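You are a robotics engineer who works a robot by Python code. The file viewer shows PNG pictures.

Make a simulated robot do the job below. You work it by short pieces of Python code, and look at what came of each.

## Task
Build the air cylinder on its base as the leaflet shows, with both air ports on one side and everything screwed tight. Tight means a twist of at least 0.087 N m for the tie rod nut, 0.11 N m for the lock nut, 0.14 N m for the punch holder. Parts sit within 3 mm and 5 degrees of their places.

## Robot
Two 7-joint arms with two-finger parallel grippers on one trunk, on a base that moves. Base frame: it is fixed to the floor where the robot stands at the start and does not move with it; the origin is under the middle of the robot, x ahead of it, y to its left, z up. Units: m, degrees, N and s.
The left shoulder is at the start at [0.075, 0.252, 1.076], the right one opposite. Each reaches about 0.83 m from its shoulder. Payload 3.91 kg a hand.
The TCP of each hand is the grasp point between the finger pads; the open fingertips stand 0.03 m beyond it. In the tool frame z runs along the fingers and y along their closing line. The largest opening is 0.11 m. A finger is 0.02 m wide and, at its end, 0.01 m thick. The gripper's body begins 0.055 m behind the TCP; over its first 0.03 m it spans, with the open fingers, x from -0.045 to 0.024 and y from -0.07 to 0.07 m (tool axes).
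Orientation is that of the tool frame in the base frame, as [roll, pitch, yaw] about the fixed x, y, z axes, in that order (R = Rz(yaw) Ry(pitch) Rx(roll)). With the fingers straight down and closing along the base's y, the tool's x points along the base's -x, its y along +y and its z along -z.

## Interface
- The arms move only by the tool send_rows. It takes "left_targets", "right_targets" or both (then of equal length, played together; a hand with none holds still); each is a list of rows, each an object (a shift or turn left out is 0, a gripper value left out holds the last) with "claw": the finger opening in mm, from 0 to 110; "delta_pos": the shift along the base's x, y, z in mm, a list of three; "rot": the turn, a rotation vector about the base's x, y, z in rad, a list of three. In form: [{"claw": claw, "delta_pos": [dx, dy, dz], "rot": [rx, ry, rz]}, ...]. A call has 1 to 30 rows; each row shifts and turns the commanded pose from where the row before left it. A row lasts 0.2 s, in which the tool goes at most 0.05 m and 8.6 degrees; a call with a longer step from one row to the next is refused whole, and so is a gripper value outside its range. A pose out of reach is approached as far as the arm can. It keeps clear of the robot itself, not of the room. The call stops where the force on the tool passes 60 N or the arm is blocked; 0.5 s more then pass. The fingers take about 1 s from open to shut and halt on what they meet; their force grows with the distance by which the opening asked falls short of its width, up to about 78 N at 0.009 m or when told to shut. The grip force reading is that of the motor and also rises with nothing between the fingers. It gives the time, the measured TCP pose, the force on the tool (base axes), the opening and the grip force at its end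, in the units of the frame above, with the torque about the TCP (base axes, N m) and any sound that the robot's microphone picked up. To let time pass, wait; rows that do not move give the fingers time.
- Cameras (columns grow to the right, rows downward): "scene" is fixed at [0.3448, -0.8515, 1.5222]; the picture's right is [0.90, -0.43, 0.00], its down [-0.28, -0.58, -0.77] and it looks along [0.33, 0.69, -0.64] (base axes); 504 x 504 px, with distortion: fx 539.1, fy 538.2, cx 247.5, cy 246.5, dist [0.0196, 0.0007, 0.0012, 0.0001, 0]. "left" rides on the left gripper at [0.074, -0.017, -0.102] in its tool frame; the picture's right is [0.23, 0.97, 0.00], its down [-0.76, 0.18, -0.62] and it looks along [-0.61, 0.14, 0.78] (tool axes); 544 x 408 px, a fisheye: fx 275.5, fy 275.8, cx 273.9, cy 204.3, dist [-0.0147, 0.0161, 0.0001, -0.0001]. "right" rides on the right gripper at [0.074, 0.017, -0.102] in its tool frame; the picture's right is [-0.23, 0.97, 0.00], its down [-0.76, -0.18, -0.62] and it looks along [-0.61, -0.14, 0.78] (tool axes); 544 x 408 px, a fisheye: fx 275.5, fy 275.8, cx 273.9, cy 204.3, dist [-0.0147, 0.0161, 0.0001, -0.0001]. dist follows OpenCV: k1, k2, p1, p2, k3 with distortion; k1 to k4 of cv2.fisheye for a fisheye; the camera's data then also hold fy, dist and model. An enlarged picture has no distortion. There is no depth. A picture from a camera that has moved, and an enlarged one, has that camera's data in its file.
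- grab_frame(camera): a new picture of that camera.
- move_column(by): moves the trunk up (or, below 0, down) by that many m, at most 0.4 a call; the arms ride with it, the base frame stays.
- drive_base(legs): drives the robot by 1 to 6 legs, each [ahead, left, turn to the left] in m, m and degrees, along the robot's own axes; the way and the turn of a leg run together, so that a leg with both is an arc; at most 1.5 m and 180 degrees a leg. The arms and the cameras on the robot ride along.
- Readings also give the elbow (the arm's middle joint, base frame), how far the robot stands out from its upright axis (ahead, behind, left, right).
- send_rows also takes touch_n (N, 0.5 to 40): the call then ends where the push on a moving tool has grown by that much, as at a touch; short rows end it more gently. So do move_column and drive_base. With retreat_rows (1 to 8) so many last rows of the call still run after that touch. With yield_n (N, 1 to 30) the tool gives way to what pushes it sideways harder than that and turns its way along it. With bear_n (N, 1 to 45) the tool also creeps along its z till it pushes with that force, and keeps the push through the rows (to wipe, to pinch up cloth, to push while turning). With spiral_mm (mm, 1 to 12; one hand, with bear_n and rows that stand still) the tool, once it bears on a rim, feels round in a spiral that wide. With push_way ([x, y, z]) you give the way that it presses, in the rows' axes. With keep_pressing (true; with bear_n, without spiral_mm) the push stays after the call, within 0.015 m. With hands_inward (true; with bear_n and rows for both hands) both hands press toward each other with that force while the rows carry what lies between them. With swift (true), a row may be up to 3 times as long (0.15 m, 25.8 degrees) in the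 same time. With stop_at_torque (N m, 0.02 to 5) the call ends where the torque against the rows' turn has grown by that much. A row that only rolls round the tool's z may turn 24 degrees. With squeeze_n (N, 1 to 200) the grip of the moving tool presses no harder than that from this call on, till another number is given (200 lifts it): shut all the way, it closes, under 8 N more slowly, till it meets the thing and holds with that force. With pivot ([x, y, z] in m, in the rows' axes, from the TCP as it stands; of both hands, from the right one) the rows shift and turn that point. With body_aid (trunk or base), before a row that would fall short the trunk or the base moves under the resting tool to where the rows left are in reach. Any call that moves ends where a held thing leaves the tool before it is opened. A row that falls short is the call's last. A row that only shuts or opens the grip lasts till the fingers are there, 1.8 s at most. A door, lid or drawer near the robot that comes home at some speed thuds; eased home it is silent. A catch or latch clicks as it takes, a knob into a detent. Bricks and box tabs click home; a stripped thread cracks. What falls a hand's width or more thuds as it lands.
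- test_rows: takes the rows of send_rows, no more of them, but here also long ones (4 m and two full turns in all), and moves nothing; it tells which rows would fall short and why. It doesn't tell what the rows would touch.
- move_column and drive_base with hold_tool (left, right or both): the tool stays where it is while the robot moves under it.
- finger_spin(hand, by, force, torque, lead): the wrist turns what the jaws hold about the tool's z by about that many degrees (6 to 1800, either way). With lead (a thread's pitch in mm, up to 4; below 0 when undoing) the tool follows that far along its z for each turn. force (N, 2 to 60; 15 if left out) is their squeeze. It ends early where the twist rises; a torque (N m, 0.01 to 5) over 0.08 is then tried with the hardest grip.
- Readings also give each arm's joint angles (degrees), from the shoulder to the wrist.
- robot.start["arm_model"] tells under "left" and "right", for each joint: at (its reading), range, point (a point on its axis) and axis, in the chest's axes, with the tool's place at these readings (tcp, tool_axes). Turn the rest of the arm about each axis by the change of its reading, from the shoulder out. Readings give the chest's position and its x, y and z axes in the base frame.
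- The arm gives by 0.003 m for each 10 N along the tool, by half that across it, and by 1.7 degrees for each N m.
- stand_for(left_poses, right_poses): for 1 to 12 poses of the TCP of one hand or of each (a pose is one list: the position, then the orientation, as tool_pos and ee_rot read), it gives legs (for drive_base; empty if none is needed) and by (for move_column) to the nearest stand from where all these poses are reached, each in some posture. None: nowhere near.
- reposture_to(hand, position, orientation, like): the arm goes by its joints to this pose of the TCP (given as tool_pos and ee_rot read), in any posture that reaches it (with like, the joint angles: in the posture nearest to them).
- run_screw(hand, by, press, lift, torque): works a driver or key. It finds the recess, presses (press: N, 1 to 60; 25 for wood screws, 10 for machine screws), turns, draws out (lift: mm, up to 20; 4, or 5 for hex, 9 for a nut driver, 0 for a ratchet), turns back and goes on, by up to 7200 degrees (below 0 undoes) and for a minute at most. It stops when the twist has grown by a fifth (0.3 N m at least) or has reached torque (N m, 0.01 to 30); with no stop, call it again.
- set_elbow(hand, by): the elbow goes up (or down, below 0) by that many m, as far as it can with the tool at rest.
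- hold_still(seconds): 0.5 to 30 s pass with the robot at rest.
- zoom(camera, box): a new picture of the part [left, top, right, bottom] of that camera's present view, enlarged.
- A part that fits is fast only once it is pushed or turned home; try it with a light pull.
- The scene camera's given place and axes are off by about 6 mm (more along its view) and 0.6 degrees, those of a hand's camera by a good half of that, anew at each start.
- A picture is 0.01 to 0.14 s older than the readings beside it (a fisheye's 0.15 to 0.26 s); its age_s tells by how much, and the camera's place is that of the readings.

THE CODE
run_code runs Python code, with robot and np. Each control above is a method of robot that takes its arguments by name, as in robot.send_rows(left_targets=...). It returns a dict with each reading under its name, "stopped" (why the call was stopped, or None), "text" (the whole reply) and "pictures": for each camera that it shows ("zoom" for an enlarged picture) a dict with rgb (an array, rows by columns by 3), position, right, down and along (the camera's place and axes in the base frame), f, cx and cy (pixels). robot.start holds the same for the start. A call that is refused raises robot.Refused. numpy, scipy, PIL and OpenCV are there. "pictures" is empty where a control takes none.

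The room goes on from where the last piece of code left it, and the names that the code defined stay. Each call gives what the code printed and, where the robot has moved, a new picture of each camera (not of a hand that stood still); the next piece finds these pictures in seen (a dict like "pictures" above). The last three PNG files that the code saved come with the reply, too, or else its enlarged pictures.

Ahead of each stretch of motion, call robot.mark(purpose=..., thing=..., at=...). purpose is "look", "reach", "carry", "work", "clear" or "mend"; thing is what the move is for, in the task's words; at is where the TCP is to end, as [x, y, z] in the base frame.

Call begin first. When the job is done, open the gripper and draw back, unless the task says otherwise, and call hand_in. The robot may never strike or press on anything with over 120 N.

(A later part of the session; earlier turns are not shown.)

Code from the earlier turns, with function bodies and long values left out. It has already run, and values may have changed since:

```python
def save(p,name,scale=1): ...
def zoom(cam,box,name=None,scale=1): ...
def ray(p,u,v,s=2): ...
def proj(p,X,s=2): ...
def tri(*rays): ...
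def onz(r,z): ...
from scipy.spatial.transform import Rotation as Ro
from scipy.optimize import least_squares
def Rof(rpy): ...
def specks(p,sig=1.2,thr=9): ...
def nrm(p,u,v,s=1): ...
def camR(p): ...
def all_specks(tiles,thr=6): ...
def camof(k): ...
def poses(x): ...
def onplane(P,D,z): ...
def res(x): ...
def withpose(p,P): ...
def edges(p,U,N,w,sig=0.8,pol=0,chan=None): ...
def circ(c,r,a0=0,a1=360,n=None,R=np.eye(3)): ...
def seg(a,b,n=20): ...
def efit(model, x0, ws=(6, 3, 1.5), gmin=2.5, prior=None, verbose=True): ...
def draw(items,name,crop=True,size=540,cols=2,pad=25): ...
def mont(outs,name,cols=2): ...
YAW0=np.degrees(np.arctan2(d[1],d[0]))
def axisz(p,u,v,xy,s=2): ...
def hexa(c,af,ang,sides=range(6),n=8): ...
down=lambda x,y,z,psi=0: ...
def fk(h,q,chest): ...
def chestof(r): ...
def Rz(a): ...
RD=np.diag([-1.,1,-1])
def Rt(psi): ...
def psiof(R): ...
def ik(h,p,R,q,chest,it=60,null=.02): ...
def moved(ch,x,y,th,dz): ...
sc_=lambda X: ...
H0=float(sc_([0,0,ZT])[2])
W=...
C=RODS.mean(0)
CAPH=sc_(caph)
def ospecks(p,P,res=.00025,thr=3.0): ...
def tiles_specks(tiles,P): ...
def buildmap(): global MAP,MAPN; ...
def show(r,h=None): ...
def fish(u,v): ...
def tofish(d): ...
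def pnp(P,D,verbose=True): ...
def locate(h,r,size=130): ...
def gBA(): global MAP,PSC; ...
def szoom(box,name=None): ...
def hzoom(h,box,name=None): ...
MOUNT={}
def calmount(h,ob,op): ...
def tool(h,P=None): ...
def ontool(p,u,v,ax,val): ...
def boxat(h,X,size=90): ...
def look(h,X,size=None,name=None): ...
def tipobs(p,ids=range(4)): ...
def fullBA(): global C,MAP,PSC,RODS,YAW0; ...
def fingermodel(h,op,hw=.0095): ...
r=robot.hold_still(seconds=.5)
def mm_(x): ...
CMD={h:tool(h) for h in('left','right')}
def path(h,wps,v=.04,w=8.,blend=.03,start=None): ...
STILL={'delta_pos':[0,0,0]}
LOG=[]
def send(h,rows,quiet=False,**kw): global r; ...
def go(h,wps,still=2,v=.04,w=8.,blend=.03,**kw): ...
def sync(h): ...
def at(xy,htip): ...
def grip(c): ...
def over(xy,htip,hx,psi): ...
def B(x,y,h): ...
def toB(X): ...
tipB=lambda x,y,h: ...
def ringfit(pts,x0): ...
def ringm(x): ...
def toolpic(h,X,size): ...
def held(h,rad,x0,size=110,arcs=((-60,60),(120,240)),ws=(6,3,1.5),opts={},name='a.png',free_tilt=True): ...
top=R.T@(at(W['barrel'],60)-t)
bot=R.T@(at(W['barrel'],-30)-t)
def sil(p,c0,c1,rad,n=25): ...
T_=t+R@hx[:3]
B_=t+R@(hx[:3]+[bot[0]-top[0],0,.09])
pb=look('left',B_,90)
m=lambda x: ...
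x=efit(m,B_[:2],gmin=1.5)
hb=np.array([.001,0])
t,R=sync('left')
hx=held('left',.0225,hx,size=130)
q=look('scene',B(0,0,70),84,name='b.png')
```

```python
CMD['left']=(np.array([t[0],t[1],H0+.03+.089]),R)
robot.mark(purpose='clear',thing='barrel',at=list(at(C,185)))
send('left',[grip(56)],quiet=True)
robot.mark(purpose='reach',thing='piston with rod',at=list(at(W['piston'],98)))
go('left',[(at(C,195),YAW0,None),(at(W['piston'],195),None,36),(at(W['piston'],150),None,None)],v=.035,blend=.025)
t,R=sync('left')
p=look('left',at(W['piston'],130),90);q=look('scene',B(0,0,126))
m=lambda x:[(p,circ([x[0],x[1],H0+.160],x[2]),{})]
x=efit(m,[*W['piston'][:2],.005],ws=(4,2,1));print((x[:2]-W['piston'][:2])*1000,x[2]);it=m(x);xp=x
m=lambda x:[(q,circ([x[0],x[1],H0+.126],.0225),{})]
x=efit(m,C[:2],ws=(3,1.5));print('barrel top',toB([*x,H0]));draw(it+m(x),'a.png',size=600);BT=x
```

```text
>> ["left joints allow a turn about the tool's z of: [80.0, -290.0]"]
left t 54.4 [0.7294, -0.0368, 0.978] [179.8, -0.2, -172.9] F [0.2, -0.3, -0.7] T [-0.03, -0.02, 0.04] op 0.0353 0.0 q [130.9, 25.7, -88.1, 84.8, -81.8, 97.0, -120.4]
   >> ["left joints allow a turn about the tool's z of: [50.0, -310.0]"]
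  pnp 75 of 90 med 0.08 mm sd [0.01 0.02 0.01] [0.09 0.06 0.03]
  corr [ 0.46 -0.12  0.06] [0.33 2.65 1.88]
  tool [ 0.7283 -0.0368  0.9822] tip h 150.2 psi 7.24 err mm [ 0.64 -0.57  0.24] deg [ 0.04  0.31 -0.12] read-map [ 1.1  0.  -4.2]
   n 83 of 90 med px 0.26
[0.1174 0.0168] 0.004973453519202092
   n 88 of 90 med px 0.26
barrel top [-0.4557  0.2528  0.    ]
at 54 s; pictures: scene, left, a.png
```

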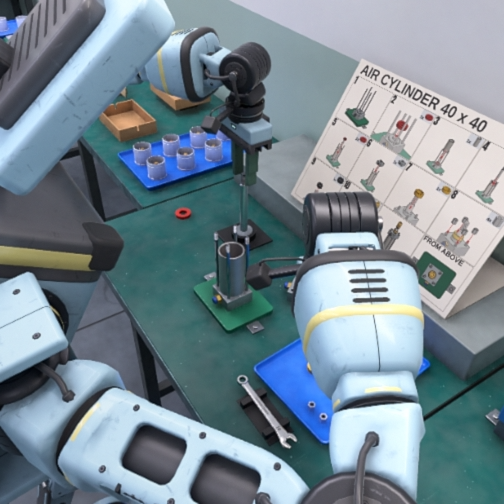

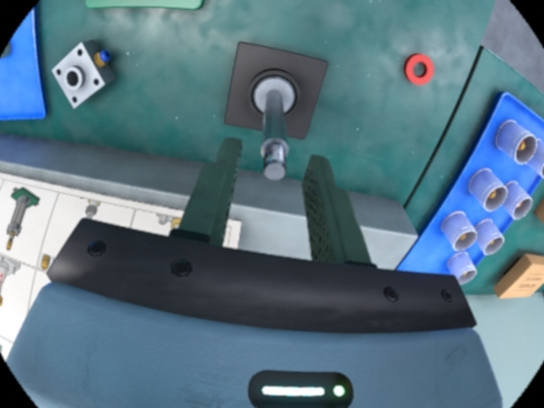

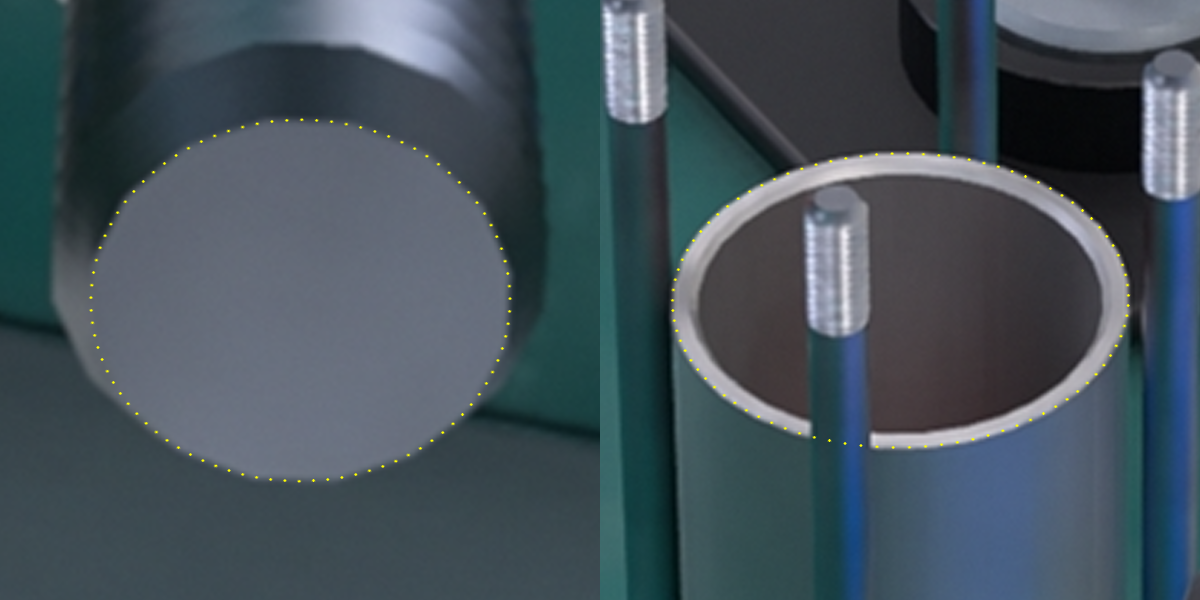

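```python
def sync(h,g=.5):
    locate(h,r);t,R=tool(h);e=(t-CMD[h][0]);er=Ro.from_matrix(R@CMD[h][1].T).as_rotvec()
    print('  tool',t,'B',toB(t-[0,0,.03]).round(2),'psi %.2f'%psiof(R),'err mm',(e*1000).round(2),'deg',np.degrees(er).round(2),'read-map',((r[h+'_tool_pos']-t)*1000).round(1))
    if r['stopped']: g=1
    CMD[h]=(CMD[h][0]+g*e,Ro.from_rotvec(g*er).as_matrix()@CMD[h][1]);return t,R
def send(h,rows,quiet=False,**kw):
    global r
    r=robot.send_rows(**{h+'_targets':rows},**kw);LOG.append({k:v for k,v in r.items() if k!='pictures'})
    if not quiet or r['stopped']: show(r,h)
    extra=[l for l in r['text'].split('\n') if not l.startswith(('time','left_','right_','trunk travel','robot x','stands out','chest','left joints allow','right joints allow','stopped'))]
    if extra: print('   >>',extra)
    return r
CMD['left']=(t-np.array([.00032,-.00028,0]),Ro.from_rotvec(np.radians([0,-.15,0])).as_matrix()@R)
W['piston'][:2]=xp[:2]
rows,end=path('left',[(at(W['piston'],98),YAW0,None)],v=.02)
send('left',rows+[STILL,grip(0),STILL,STILL],squeeze_n=40);CMD['left']=end
t,R=sync('left',0)
pb0=R.T@(at(W['piston'],-26)-t);pt0=R.T@(at(W['piston'],130)-t);print(pb0*1000,pt0*1000)
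robot.mark(purpose='carry',thing='piston with rod',at=list(at(C,142)))
go('left',[(at(W['piston'],122),YAW0,None)],v=.009,still=0)
q=look('scene',at(W['piston'],10),84,name='a.png')
```

```text
left t 57.2 [0.7302, -0.0369, 0.9265] [-179.9, 0.2, -172.8] F [0.4, 0.1, -0.4] T [0.0, -0.04, -0.01] op 0.0154 35.9 q [126.9, 26.7, -91.2, 87.2, -85.3, 91.4, -119.7]
  pnp 83 of 100 med 0.08 mm sd [0.01 0.02 0.01] [0.09 0.06 0.03]
  corr [ 0.39 -0.11  0.  ] [0.34 3.67 1.15]
  tool [ 0.7281 -0.036   0.9297] B [120.69 150.49  97.71] psi 7.28 err mm [ 0.39  0.28 -0.29] deg [-0.09 -0.2  -0.07] read-map [ 2.1 -0.9 -3.2]
[  0.8368   0.0231 123.7087] [  0.319   -0.2885 -32.2901]
left t 58.5 [0.7278, -0.0362, 0.9497] [-179.9, 0.1, -172.8] F [-0.1, 0.6, -2.8] T [-0.01, 0.0, 0.0] op 0.0154 35.9 q [128.8, 26.5, -89.8, 86.7, -83.7, 93.6, -119.8]
at 58 s; pictures: scene, left, a.png
```

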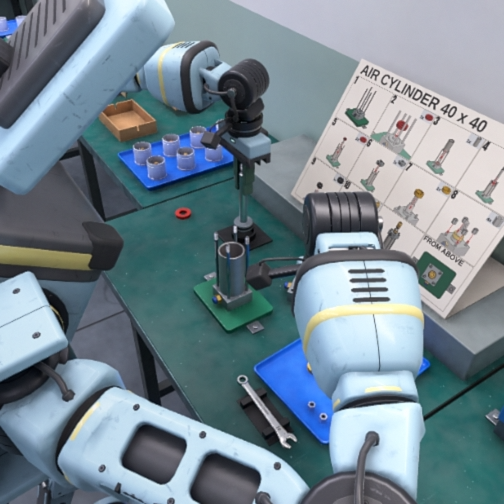

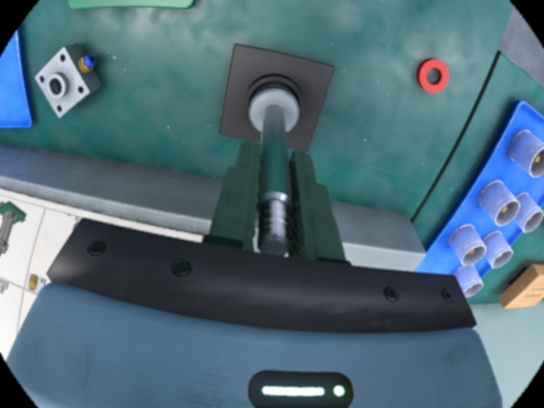

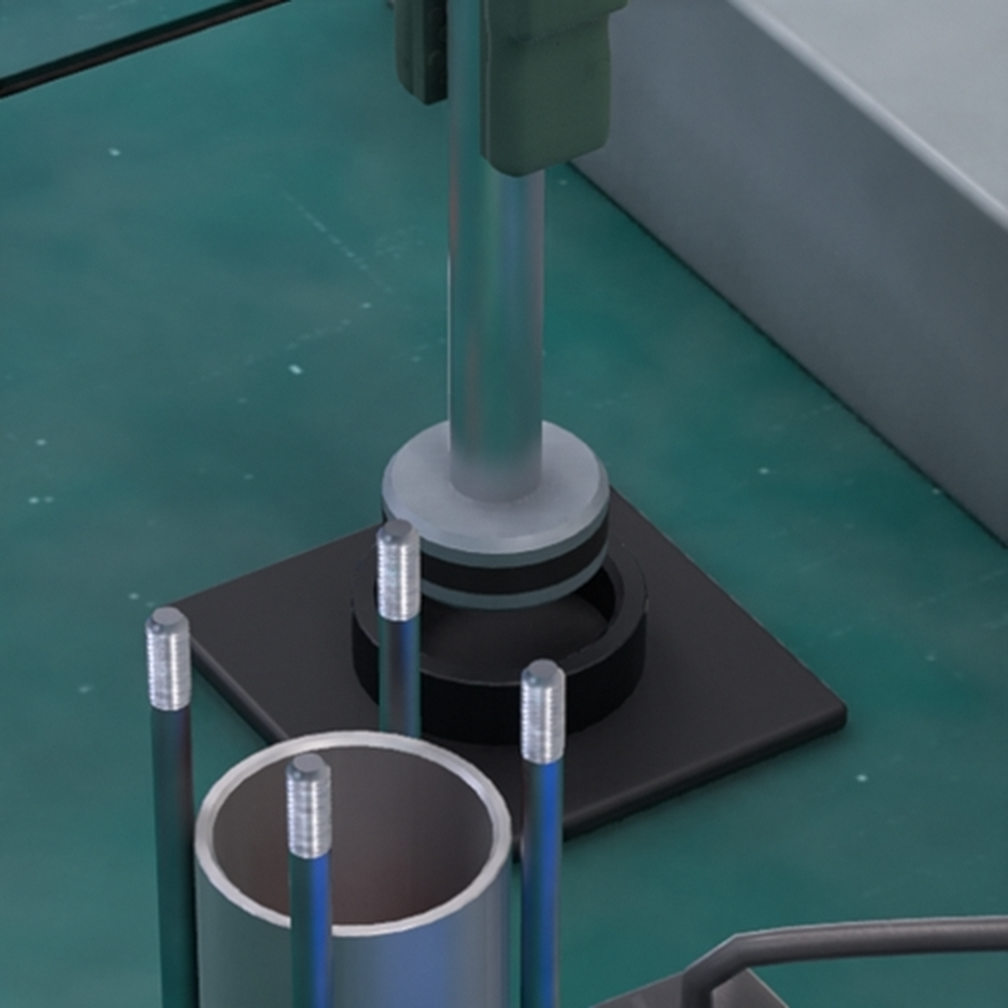

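```python
hp=np.array([.0008,0])
wps=[(at(W['piston'],290),YAW0,None),(over(BT,290,hp,YAW0),None,None),(over(BT,262,hp,YAW0),None,None)]
rows,end=path('left',wps,v=.03,blend=.06);rows2,end=path('left',[(over(BT,226,hp,YAW0),YAW0,None)],v=.011,start=end)
tr=robot.test_rows(left_targets=rows+rows2)['text'];print(tr);assert 'every row' in tr
send('left',rows+rows2+[STILL]*2);CMD['left']=end
t,R=sync('left')
def pistonfit(t,R,name='a.png'):
    X=t+R@np.array([.0008,0,.1237-.016]);q=look('scene',X+[0,0,.02]);p=look('left',X,90)
    m=lambda x:[(q,circ(x[:3],.01965,a,b),{}) for a,b in((-60,35),(100,170))]+[(p,circ(x[:3],.01965,60,310),{})]
    x=efit(m,X,ws=(5,3,1.5));print('piston rim',toB(x).round(2),'expected',toB(X).round(2));draw(m(x),name,size=600,pad=50);return x
xr=pistonfit(t,R)
```

```text
every row is in reach
left t 62.8 [0.6302, -0.2013, 1.0545] [-179.9, 0.2, -172.8] F [-0.5, -0.4, -2.5] T [-0.03, 0.0, -0.01] op 0.0154 35.9 q [143.5, 8.7, -86.9, 91.4, -68.1, 95.5, -95.8]
  pnp 120 of 146 med 0.08 mm sd [0.01 0.01 0.  ] [0.07 0.06 0.03]
  corr [ 0.26 -0.09  0.14] [0.4  1.88 1.91]
  tool [ 0.6274 -0.2006  1.058 ] B [ -0.25   0.13 226.04] psi 7.26 err mm [-0.58 -0.2   0.04] deg [-0.1  -0.25 -0.1 ] read-map [ 2.8 -0.7 -3.5]
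   n 88 of 102 med px 0.7
piston rim [ -1.26  -0.25 147.94] expected [ -0.62  -0.12 148.34]
at 63 s; pictures: scene, left, a.png
```

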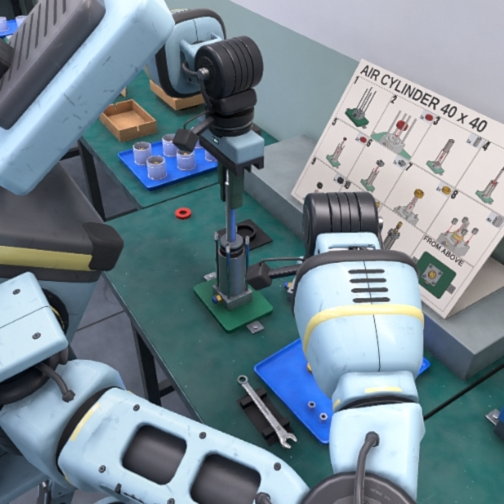

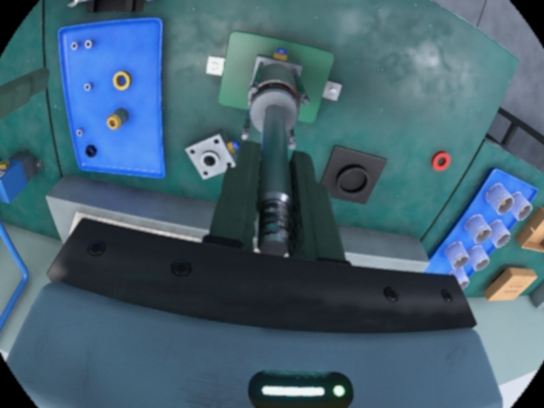

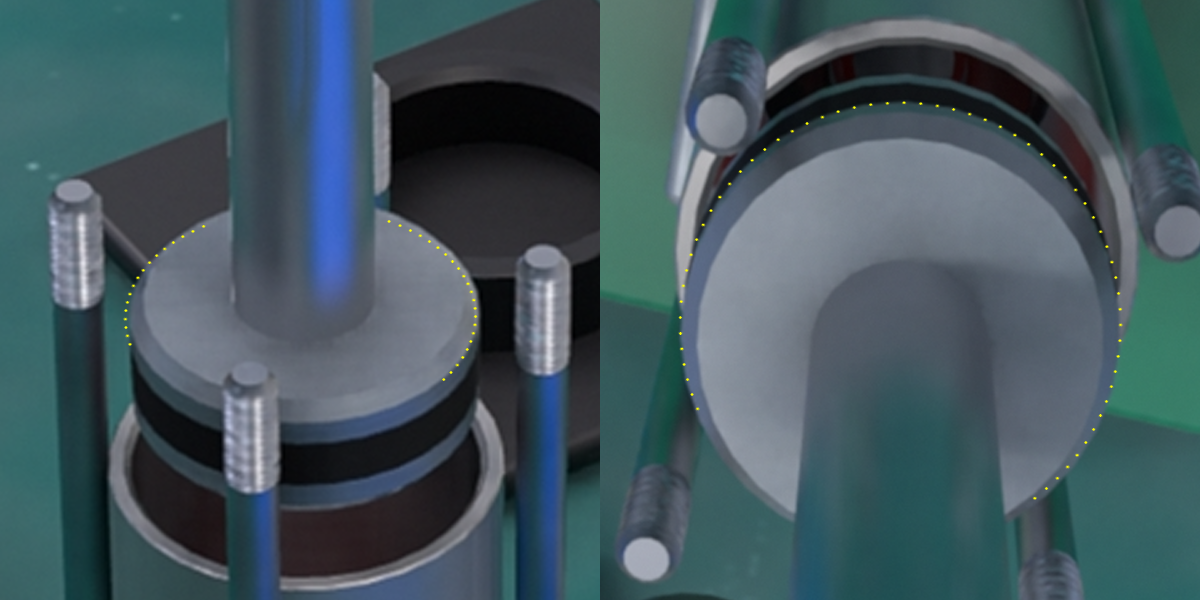

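```python
go('left',[(over(BT,200,hp,YAW0),YAW0,None)],v=.004,touch_n=6,still=1)
t,R=sync('left')
q=look('scene',B(0,0,135),name='a.png')
```

```text
left t 64.8 [0.6302, -0.2004, 1.0285] [-179.9, 0.2, -172.8] F [0.3, 0.7, -2.4] T [-0.03, -0.05, 0.0] op 0.0154 36.0 q [142.0, 9.3, -89.2, 93.8, -69.6, 92.6, -95.0]
  pnp 110 of 130 med 0.09 mm sd [0.01 0.01 0.  ] [0.06 0.05 0.03]
  corr [ 0.4  -0.09  0.03] [-0.02  3.35  0.52]
  tool [ 0.6275 -0.1998  1.0325] B [ -0.11   0.93 200.54] psi 7.30 err mm [-0.54  0.61  0.54] deg [-0.07 -0.22 -0.06] read-map [ 2.7 -0.6 -4. ]
at 65 s; pictures: scene, left, a.png
```

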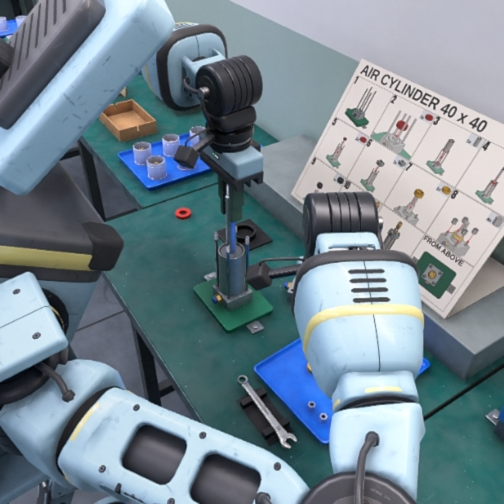

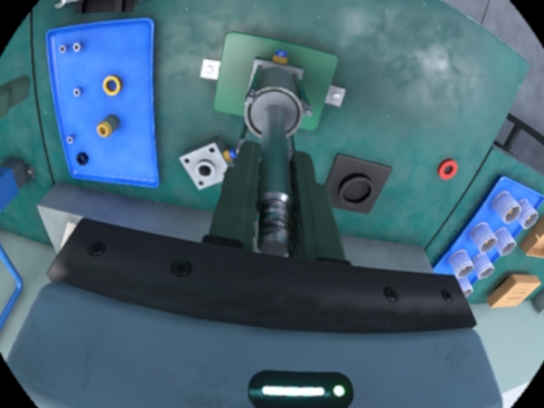

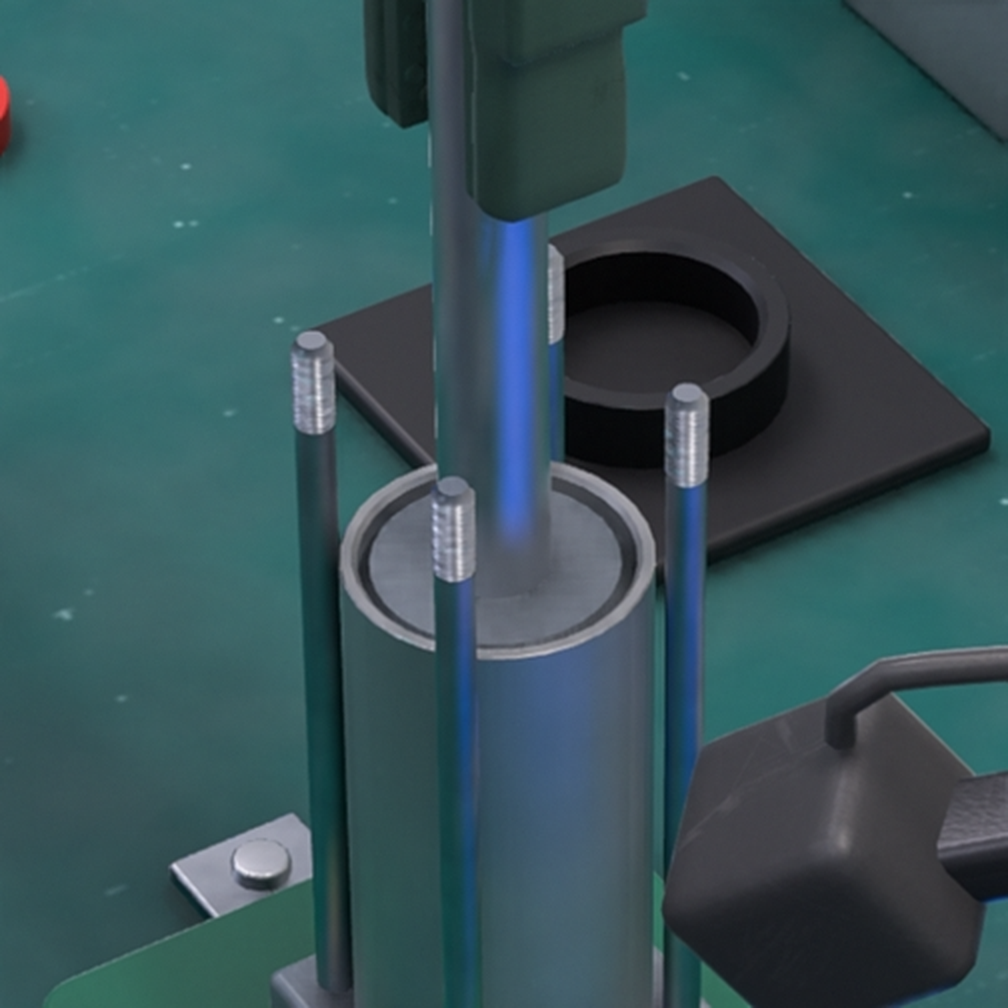

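```python
go('left',[(over(C,139.8,hp*.6,YAW0),YAW0,None)],v=.005,touch_n=10,still=2)
t,R=sync('left',0)
q=look('scene',B(0,0,160),name='a.png')
```

```text
left t 68.2 [0.6318, -0.2011, 0.9691] [179.9, -0.1, -172.8] F [-0.4, -0.8, 0.6] T [-0.01, -0.05, -0.03] op 0.0154 36.4 q [136.6, 9.5, -92.8, 97.0, -75.0, 88.1, -93.3]
  pnp 113 of 125 med 0.08 mm sd [0.   0.01 0.  ] [0.04 0.04 0.02]
  corr [ 0.33 -0.12  0.06] [0.88 1.68 0.88]
  tool [ 0.628  -0.2001  0.9717] B [  0.34   0.52 139.77] psi 7.29 err mm [-0.21  0.5  -0.03] deg [ 0.1   0.12 -0.07] read-map [ 3.8 -1.  -2.6]
at 68 s; pictures: scene, left, a.png
```

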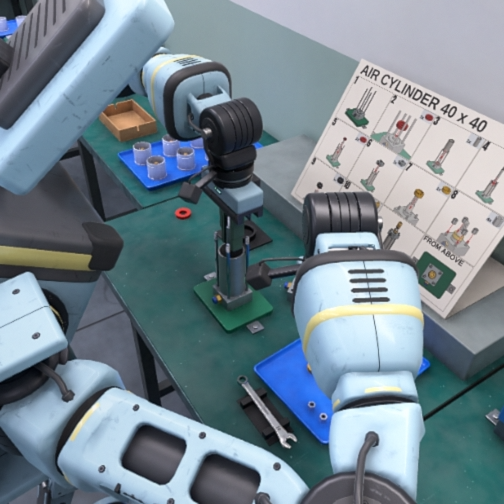

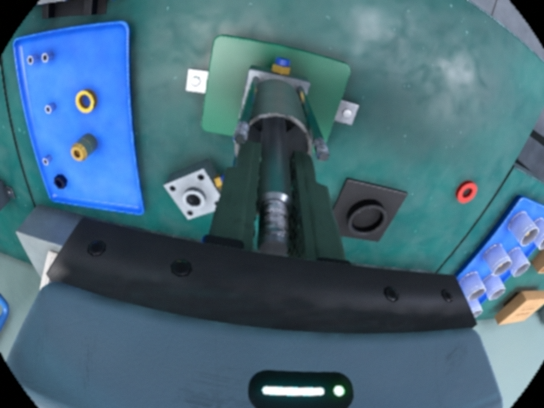

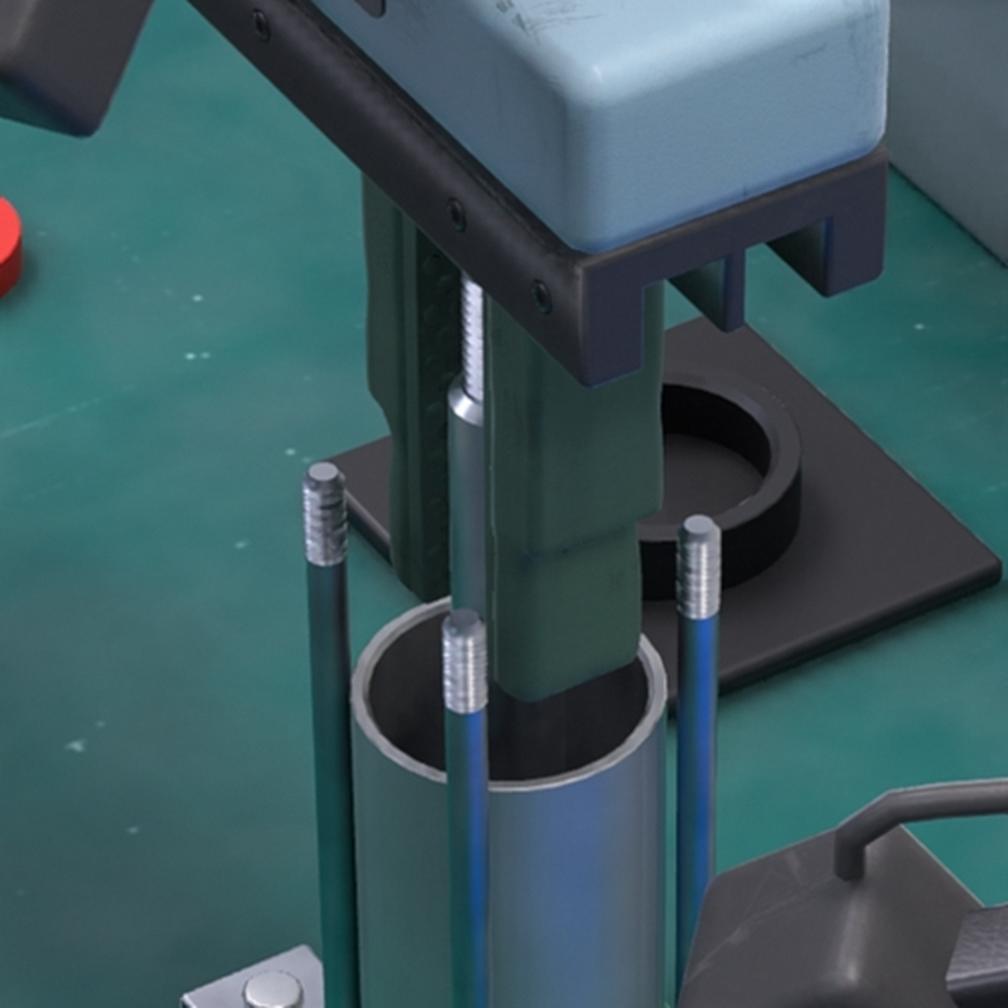

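```python
robot.mark(purpose='clear',thing='piston with rod',at=list(at(C,215)))
send('left',[grip(30)],quiet=True)
robot.mark(purpose='reach',thing='second red bumper ring',at=list(at(W['red2'],1.8)))
go('left',[(at(C,235),YAW0,48),(at(W['red2'],200),None,None),(at(W['red2'],14),None,None)],v=.04,blend=.03)
t,R=sync('left',.7)
p=look('left',W['red2'],110);q=look('scene',B(0,0,175))
m=lambda x:[(p,circ([x[0],x[1],H0+.0078],x[2]),{})]
x=efit(m,[*W['red2'][:2],.017]);print((x[:2]-W['red2'][:2])*1000,x[2]);it=m(x);W['red2'][:2]=x[:2]
m=lambda x:[(q,circ([x[0],x[1],H0+.202],.005),{})]
x=efit(m,C[:2],ws=(5,3,1.5));print('rod top',toB([*x,H0]));draw(it+m(x),'a.png',size=600,pad=50)
```

```text
left t 72.5 [0.6398, 0.0935, 0.8411] [179.8, -0.1, -172.8] F [-0.2, 0.1, 0.4] T [0.01, 0.02, 0.0] op 0.0475 0.1 q [121.9, 52.9, -99.1, 109.3, -92.4, 82.0, -123.6]
  pnp 39 of 46 med 0.05 mm sd [0.02 0.02 0.01] [0.06 0.07 0.05]
  corr [ 0.36 -0.07  0.04] [-0.34  1.29  0.38]
  tool [0.6385 0.0942 0.845 ] B [ 48.44 291.12  13.06] psi 7.30 err mm [-0.76  0.46 -0.94] deg [ 0.12  0.27 -0.06] read-map [ 1.3 -0.7 -3.9]
   n 85 of 90 med px 0.2
[-0.1274 -0.2442] 0.016996108515891818
   n 89 of 90 med px 0.05
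rod top [-0.8546  0.9363  0.    ]
at 73 s; pictures: scene, left, a.png
```

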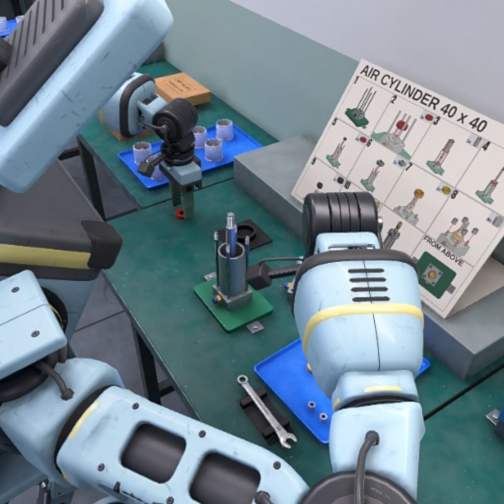

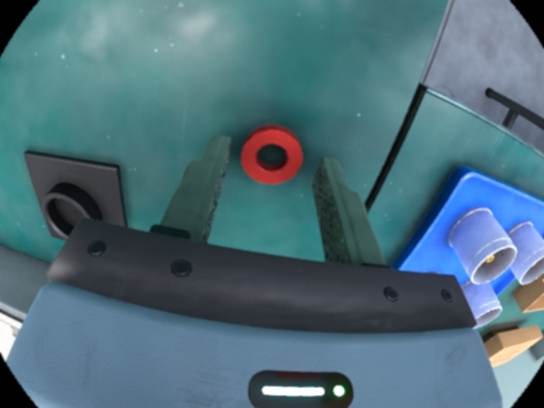

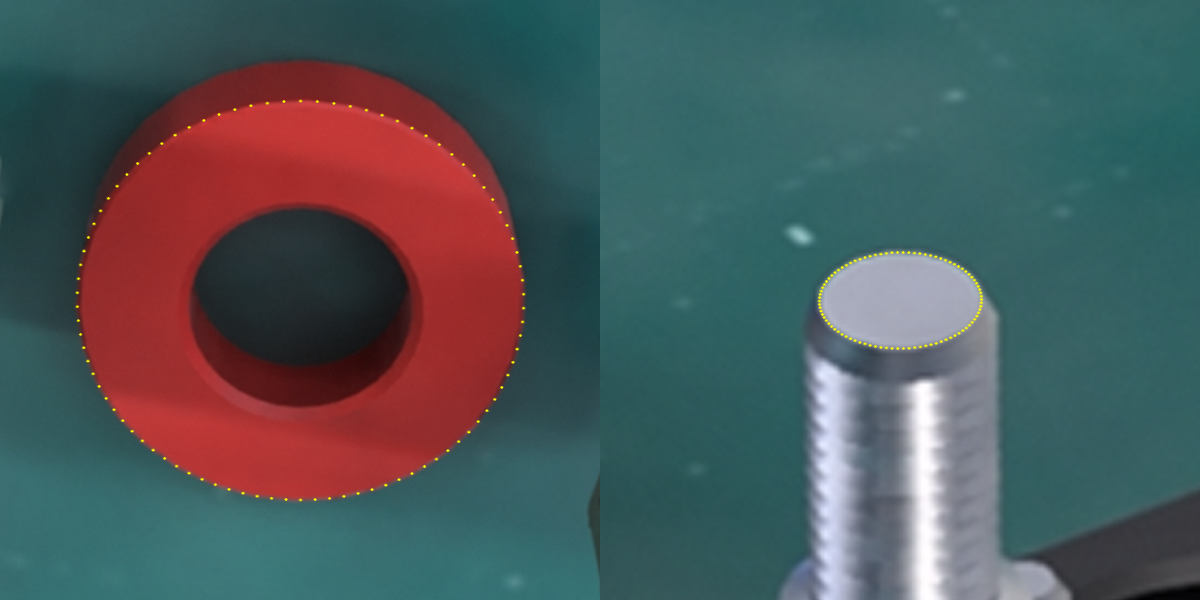

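```python
RT=x.copy()
rows,end=path('left',[(at(W['red2'],1.2),YAW0,None)],v=.007)
send('left',rows+[STILL,grip(0),STILL,STILL],squeeze_n=15);CMD['left']=end
t,R=sync('left',.3)
hx=held('left',.01698,R.T@(at(W['red2'],7.8-30)-t))
```

```text
left t 75.1 [0.6416, 0.0922, 0.8305] [-180.0, -0.1, -172.8] F [-0.5, 0.4, 1.6] T [-0.04, 0.03, -0.03] op 0.0325 19.4 q [120.6, 52.7, -99.4, 109.2, -93.6, 80.8, -123.4]
  pnp 34 of 41 med 0.05 mm sd [0.02 0.02 0.01] [0.06 0.08 0.05]
  corr [ 0.35 -0.07  0.  ] [-0.48  2.25  1.54]
  tool [0.6388 0.0933 0.8334] B [ 48.64 290.13   1.4 ] psi 7.29 err mm [-0.31 -0.26  0.2 ] deg [-0.02 -0.08 -0.07] read-map [ 2.8 -1.1 -2.9]
   n 62 of 60 med px 0.18
  held (tool frame) mm [-0.14 -0.04 23.18] tilt [-0.05  0.22]
at 75 s; pictures: scene, left, a.png
```

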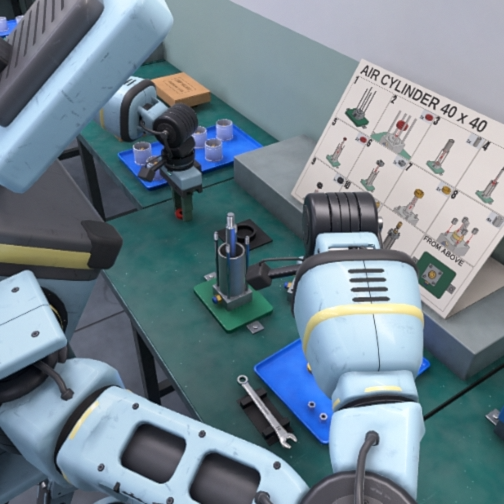

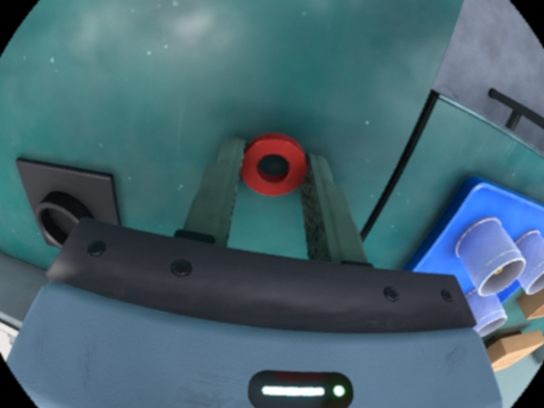

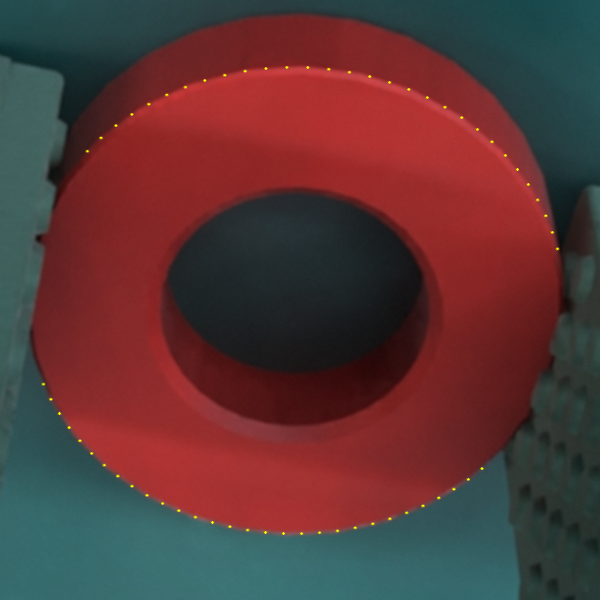

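```python
robot.mark(purpose='carry',thing='second red bumper ring',at=list(at(C,130)))
go('left',[(at(W['red2'],45),YAW0,None)],v=.016,still=0)
h2=held('left',.01698,hx)
assert np.linalg.norm(h2[:3]-hx[:3])<.0006 and not r['stopped']
go('left',[(at(W['red2'],150),YAW0,None),(at(RT+[0,.07],235),None,None),(at(RT,235),None,None),(at(RT,208),None,None)],v=.024,blend=.06)
t,R=sync('left')
hx=held('left',.01698,hx)
print('bumper',toB(t+R@hx[:3]))
q=look('scene',B(0,0,185),name='b.png')
```

```text
left t 76.3 [0.6402, 0.0931, 0.8737] [-180.0, -0.1, -172.8] F [1.1, -0.2, -0.5] T [0.0, -0.01, 0.01] op 0.0325 19.4 q [124.3, 53.5, -96.4, 110.2, -89.7, 85.7, -123.6]
   n 61 of 60 med px 0.14
  held (tool frame) mm [-0.24 -0.01 23.41] tilt [-0.02  0.21]
left t 80.8 [0.6283, -0.2015, 1.0346] [-180.0, -0.1, -172.8] F [0.1, -0.3, -0.7] T [0.01, -0.02, -0.03] op 0.0325 19.5 q [142.4, 9.1, -88.4, 93.1, -69.0, 93.6, -95.2]
  pnp 114 of 135 med 0.08 mm sd [0.01 0.01 0.  ] [0.06 0.06 0.03]
  corr [ 0.27 -0.08  0.1 ] [-0.36  2.62  1.96]
  tool [ 0.6266 -0.2     1.04  ] B [ -0.99   0.85 207.98] psi 7.26 err mm [-0.12 -0.11 -0.02] deg [ 0.02 -0.04 -0.1 ] read-map [ 1.7 -1.5 -5.4]
   n 61 of 60 med px 0.16
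  held (tool frame) mm [-0.32  0.02 23.55] tilt [-0.01  0.26]
bumper [ -0.6512   0.8723 214.4307]
at 81 s; pictures: scene, left, a.png, b.png
```

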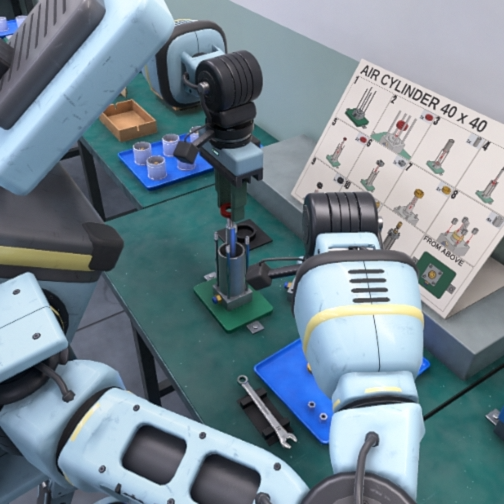

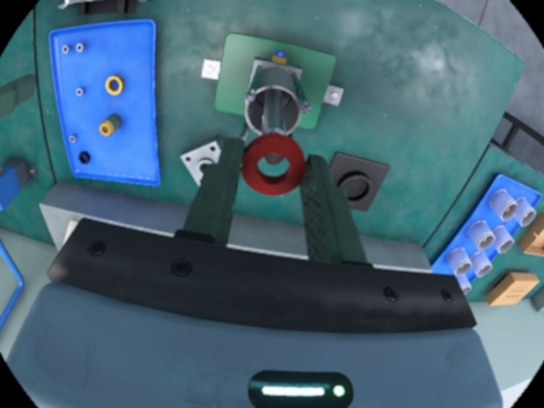

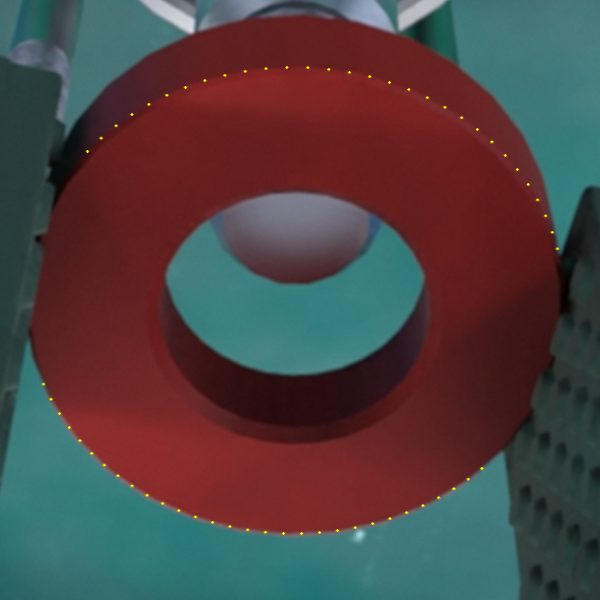

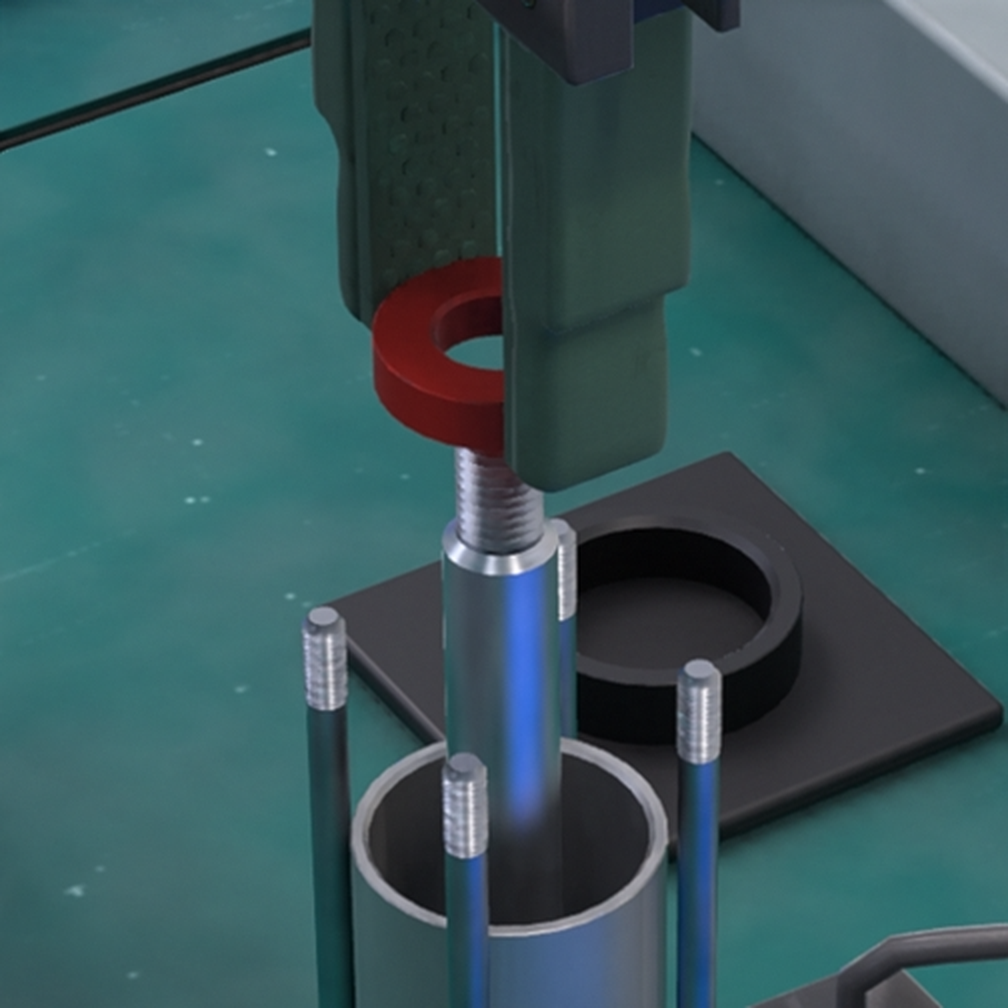

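```python
go('left',[(tipB(-.9,.6,175),YAW0,None),(tipB(-.7,.3,130),None,None)],v=.005,touch_n=4,still=1)
t,R=sync('left')
hx=held('left',.01698,hx,arcs=((-70,70),(110,135),(225,250)))
```

```text
left t 84.6 [0.6292, -0.2005, 0.9579] [-180.0, -0.1, -172.8] F [-0.4, 0.5, 0.6] T [0.01, -0.01, 0.0] op 0.0325 18.9 q [136.4, 9.5, -94.0, 97.9, -75.6, 86.6, -92.8]
  pnp 112 of 129 med 0.07 mm sd [0.   0.01 0.  ] [0.04 0.04 0.02]
  corr [ 0.28 -0.12  0.  ] [1.58 2.86 1.21]
  tool [ 0.6271 -0.1999  0.9629] B [ -0.53   0.82 130.91] psi 7.28 err mm [0.1  0.54 0.91] deg [ 0.02 -0.04 -0.08] read-map [ 2.1 -0.6 -5. ]
   n 49 of 51 med px 0.21
  held (tool frame) mm [-0.22 -0.02 23.39] tilt [-0.12  0.53]
at 85 s; pictures: scene, left, a.png
```

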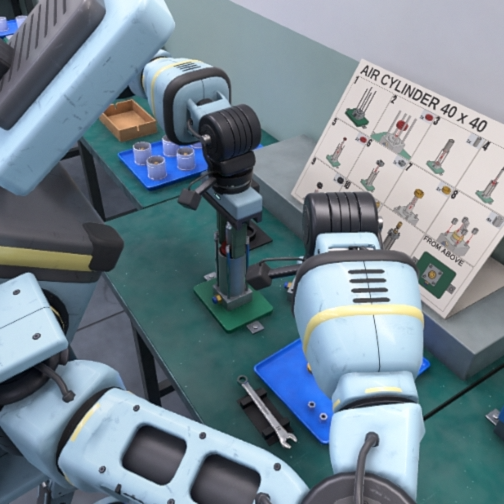

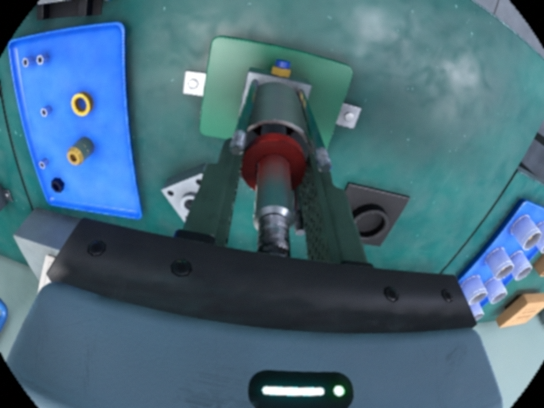

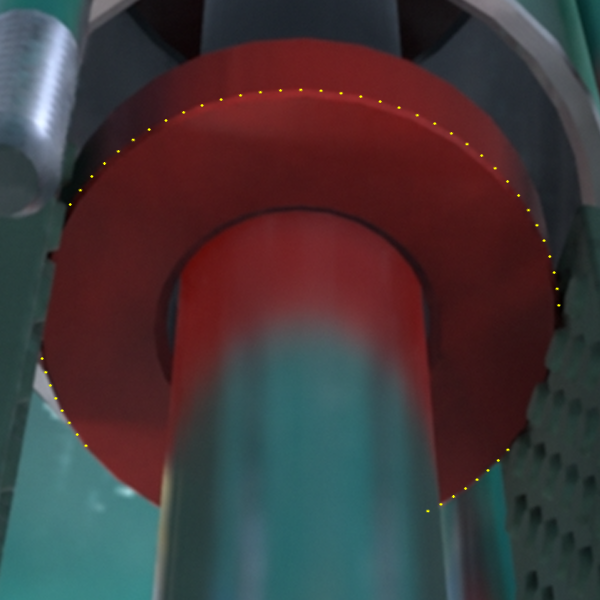

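```python
robot.mark(purpose='clear',thing='second red bumper ring',at=[.50,.02,1.03])
send('left',[grip(38)],quiet=True)
go('left',[(tipB(0,0,222),YAW0,70),(tipB(0,14,240),None,None)],v=.035,blend=.015)
t,R=sync('left')
p=look('left',B(0,0,130),90,name='a.png');q=look('scene',B(0,0,175))
m=lambda x:[(q,circ(x[:3],.005),{}),(p,circ(x[:3],.005),{})]
x=efit(m,[*RT,H0+.202],ws=(5,3,1.5));print('rod top',toB(x));RT=x[:2].copy()
```

```text
left t 86.7 [0.626, -0.1867, 1.0672] [180.0, 0.0, -172.5] F [-0.5, 0.8, -0.4] T [-0.02, 0.01, 0.01] op 0.0703 0.1 q [145.1, 10.9, -86.5, 92.4, -66.3, 96.6, -96.3]
  pnp 134 of 188 med 0.08 mm sd [0.01 0.01 0.  ] [0.07 0.06 0.03]
  corr [ 0.28 -0.11 -0.06] [-0.92  0.97  1.83]
  tool [ 0.6243 -0.1866  1.071 ] B [ -1.52  14.44 239.02] psi 7.60 err mm [-1.56  0.24 -0.98] deg [-0.09 -0.14  0.24] read-map [ 1.7 -0.1 -3.8]
   n 178 of 180 med px 0.11
rod top [ -0.9311   0.8217 202.0839]
at 87 s; pictures: scene, left, a.png
```

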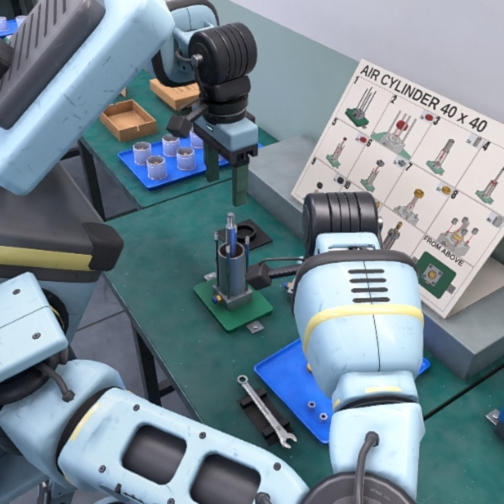

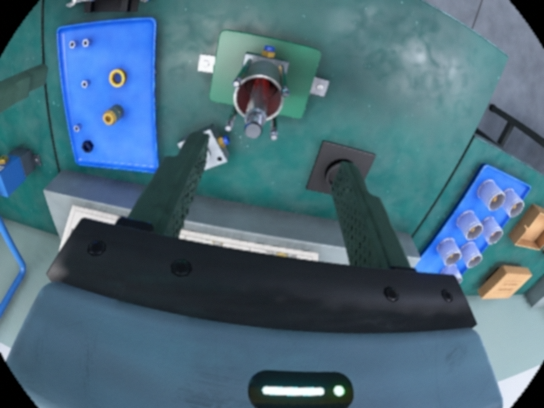

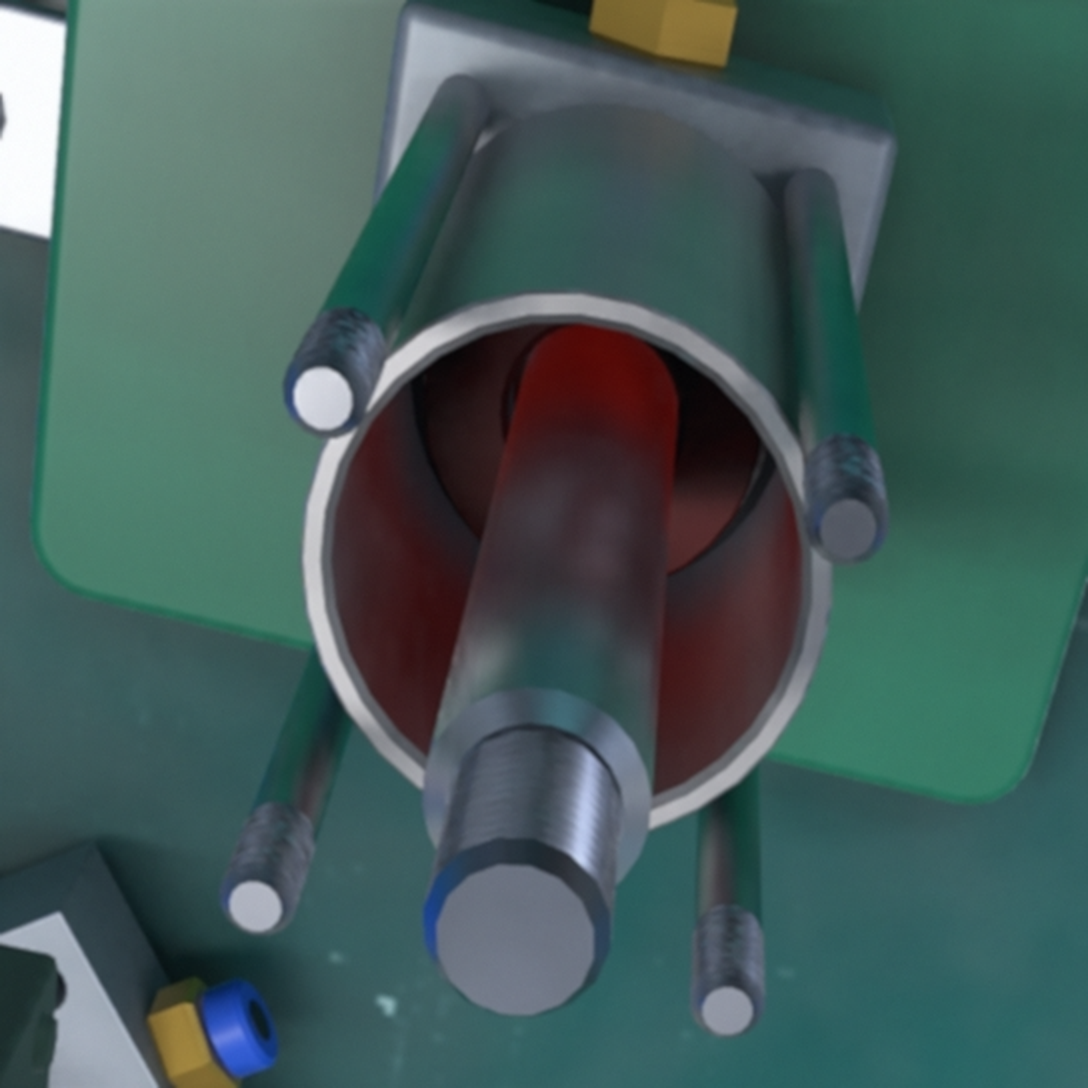

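```python
pts=[(430,400),(440,480),(475,532),(690,563),(735,515),(757,462)]
s=least_squares(lambda x:[np.linalg.norm(toB(onz(ray(p,u,v),H0+x[0]/1000))[:2]-[0,x[1]])-17 for u,v in pts],[72,0]);print('bumper top h',s.x,s.fun)
ch=chestof(r)
for psi,tilt,pos in((-50,22,[.52,.03,1.02]),(-55,25,[.53,.04,1.03]),(-45,25,[.52,.03,1.02])):
    Rp=Rz(psi)@Ro.from_euler('y',-tilt,degrees=True).as_matrix()@RD;pos=np.array(pos)
    cp=pos+Rp@MOUNT['left'][1];cR=Rp@MOUNT['left'][0]
    qq,e,P=ik('left',pos,Rp,r['left_joint angles'],ch)
    print(psi,tilt,'cam',toB(cp).round(0),[tofish((B(0,0,h)-cp)@cR).round(0) for h in(0,150,225)],qq.round(0),round(e,4),P[5])
d=(CAPH[0]+CAPH[1])/2-W['cap'];PSICAP=np.degrees(np.arctan2(d[1],d[0]))-180;print(PSICAP)
```

```text
bumper top h [69.4761  0.7259] [-0.272   0.2109 -0.0393  0.0217 -0.0376 -0.0977]
-50 22 cam [-146.  320.  283.] [array([214., 152.]), array([192., 237.]), array([181., 291.])] [ 120.   67.  -60.  139.  -74.   88. -162.] 0.0 [0.4743 0.0846 1.1961]
-55 25 cam [-129.  337.  287.] [array([222., 140.]), array([201., 224.]), array([191., 276.])] [ 115.   68.  -54.  136.  -73.   88. -172.] 0.0 [0.484  0.1058 1.2021]
-45 25 cam [-155.  316.  277.] [array([203., 136.]), array([179., 223.]), array([166., 277.])] [ 121.   69.  -61.  142.  -77.   85. -157.] 0.0 [0.4633 0.0869 1.1921]
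-48.15548355871604
at 87 s; pictures: none, as the robot has not moved
```

```python
Rp=Rz(-52)@Ro.from_euler('y',-38,degrees=True).as_matrix()@RD;pos=np.array([.53,.01,1.03])
cp=pos+Rp@MOUNT['left'][1];cR=Rp@MOUNT['left'][0]
qq,e,P=ik('left',pos,Rp,r['left_joint angles'],ch);print(toB(cp).round(0),[tofish((B(0,0,h)-cp)@cR).round(0) for h in(0,150,225)],qq.round(0),e)
rl,el=path('left',[(pos,Rp,110)],v=.035,w=7)
rr,er=path('right',[(at([.745,-.31],130),-40,None),(at(W['cap'],115),PSICAP,74),(at(W['cap'],42),None,None)],v=.03,w=6,blend=.035)
n=max(len(rl),len(rr)+2);rl+=[STILL]*(n+2-len(rl));rr=[STILL]*(n-len(rr))+rr+[STILL]*2
print(len(rl));tr=robot.test_rows(left_targets=rl,right_targets=rr)['text'];print(tr)
qq,e,P=ik('right',at(W['cap'],8),Rt(PSICAP),r['right_joint angles'],ch);print(qq.round(0),e,P[3],P[5])
for nm,v_ in (('cam',[.09,.017,-.1]),('body',[.024,-.06,-.055]),('back',[-.045,.06,-.055])): print(nm,toB(at(W['cap'],8)+Rt(PSICAP)@v_).round(0))
```

```text
[-143.  313.  262.] [array([235.,  85.]), array([212., 176.]), array([201., 232.])] [ 114.   73.  -55.  143.  -78.   71. -167.] 2.0651422229312981e-16
17
every row is in reach
[117.  22. -91.  84.  86. -87. 118.] 1.3850449529543855e-16 [ 0.6233 -0.524   1.0494] [ 0.7562 -0.246   1.03  ]
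cam [ 85.  22. 138.]
body [ 59. -76.  93.]
back [197. -65.  93.]
at 87 s; pictures: scene
```

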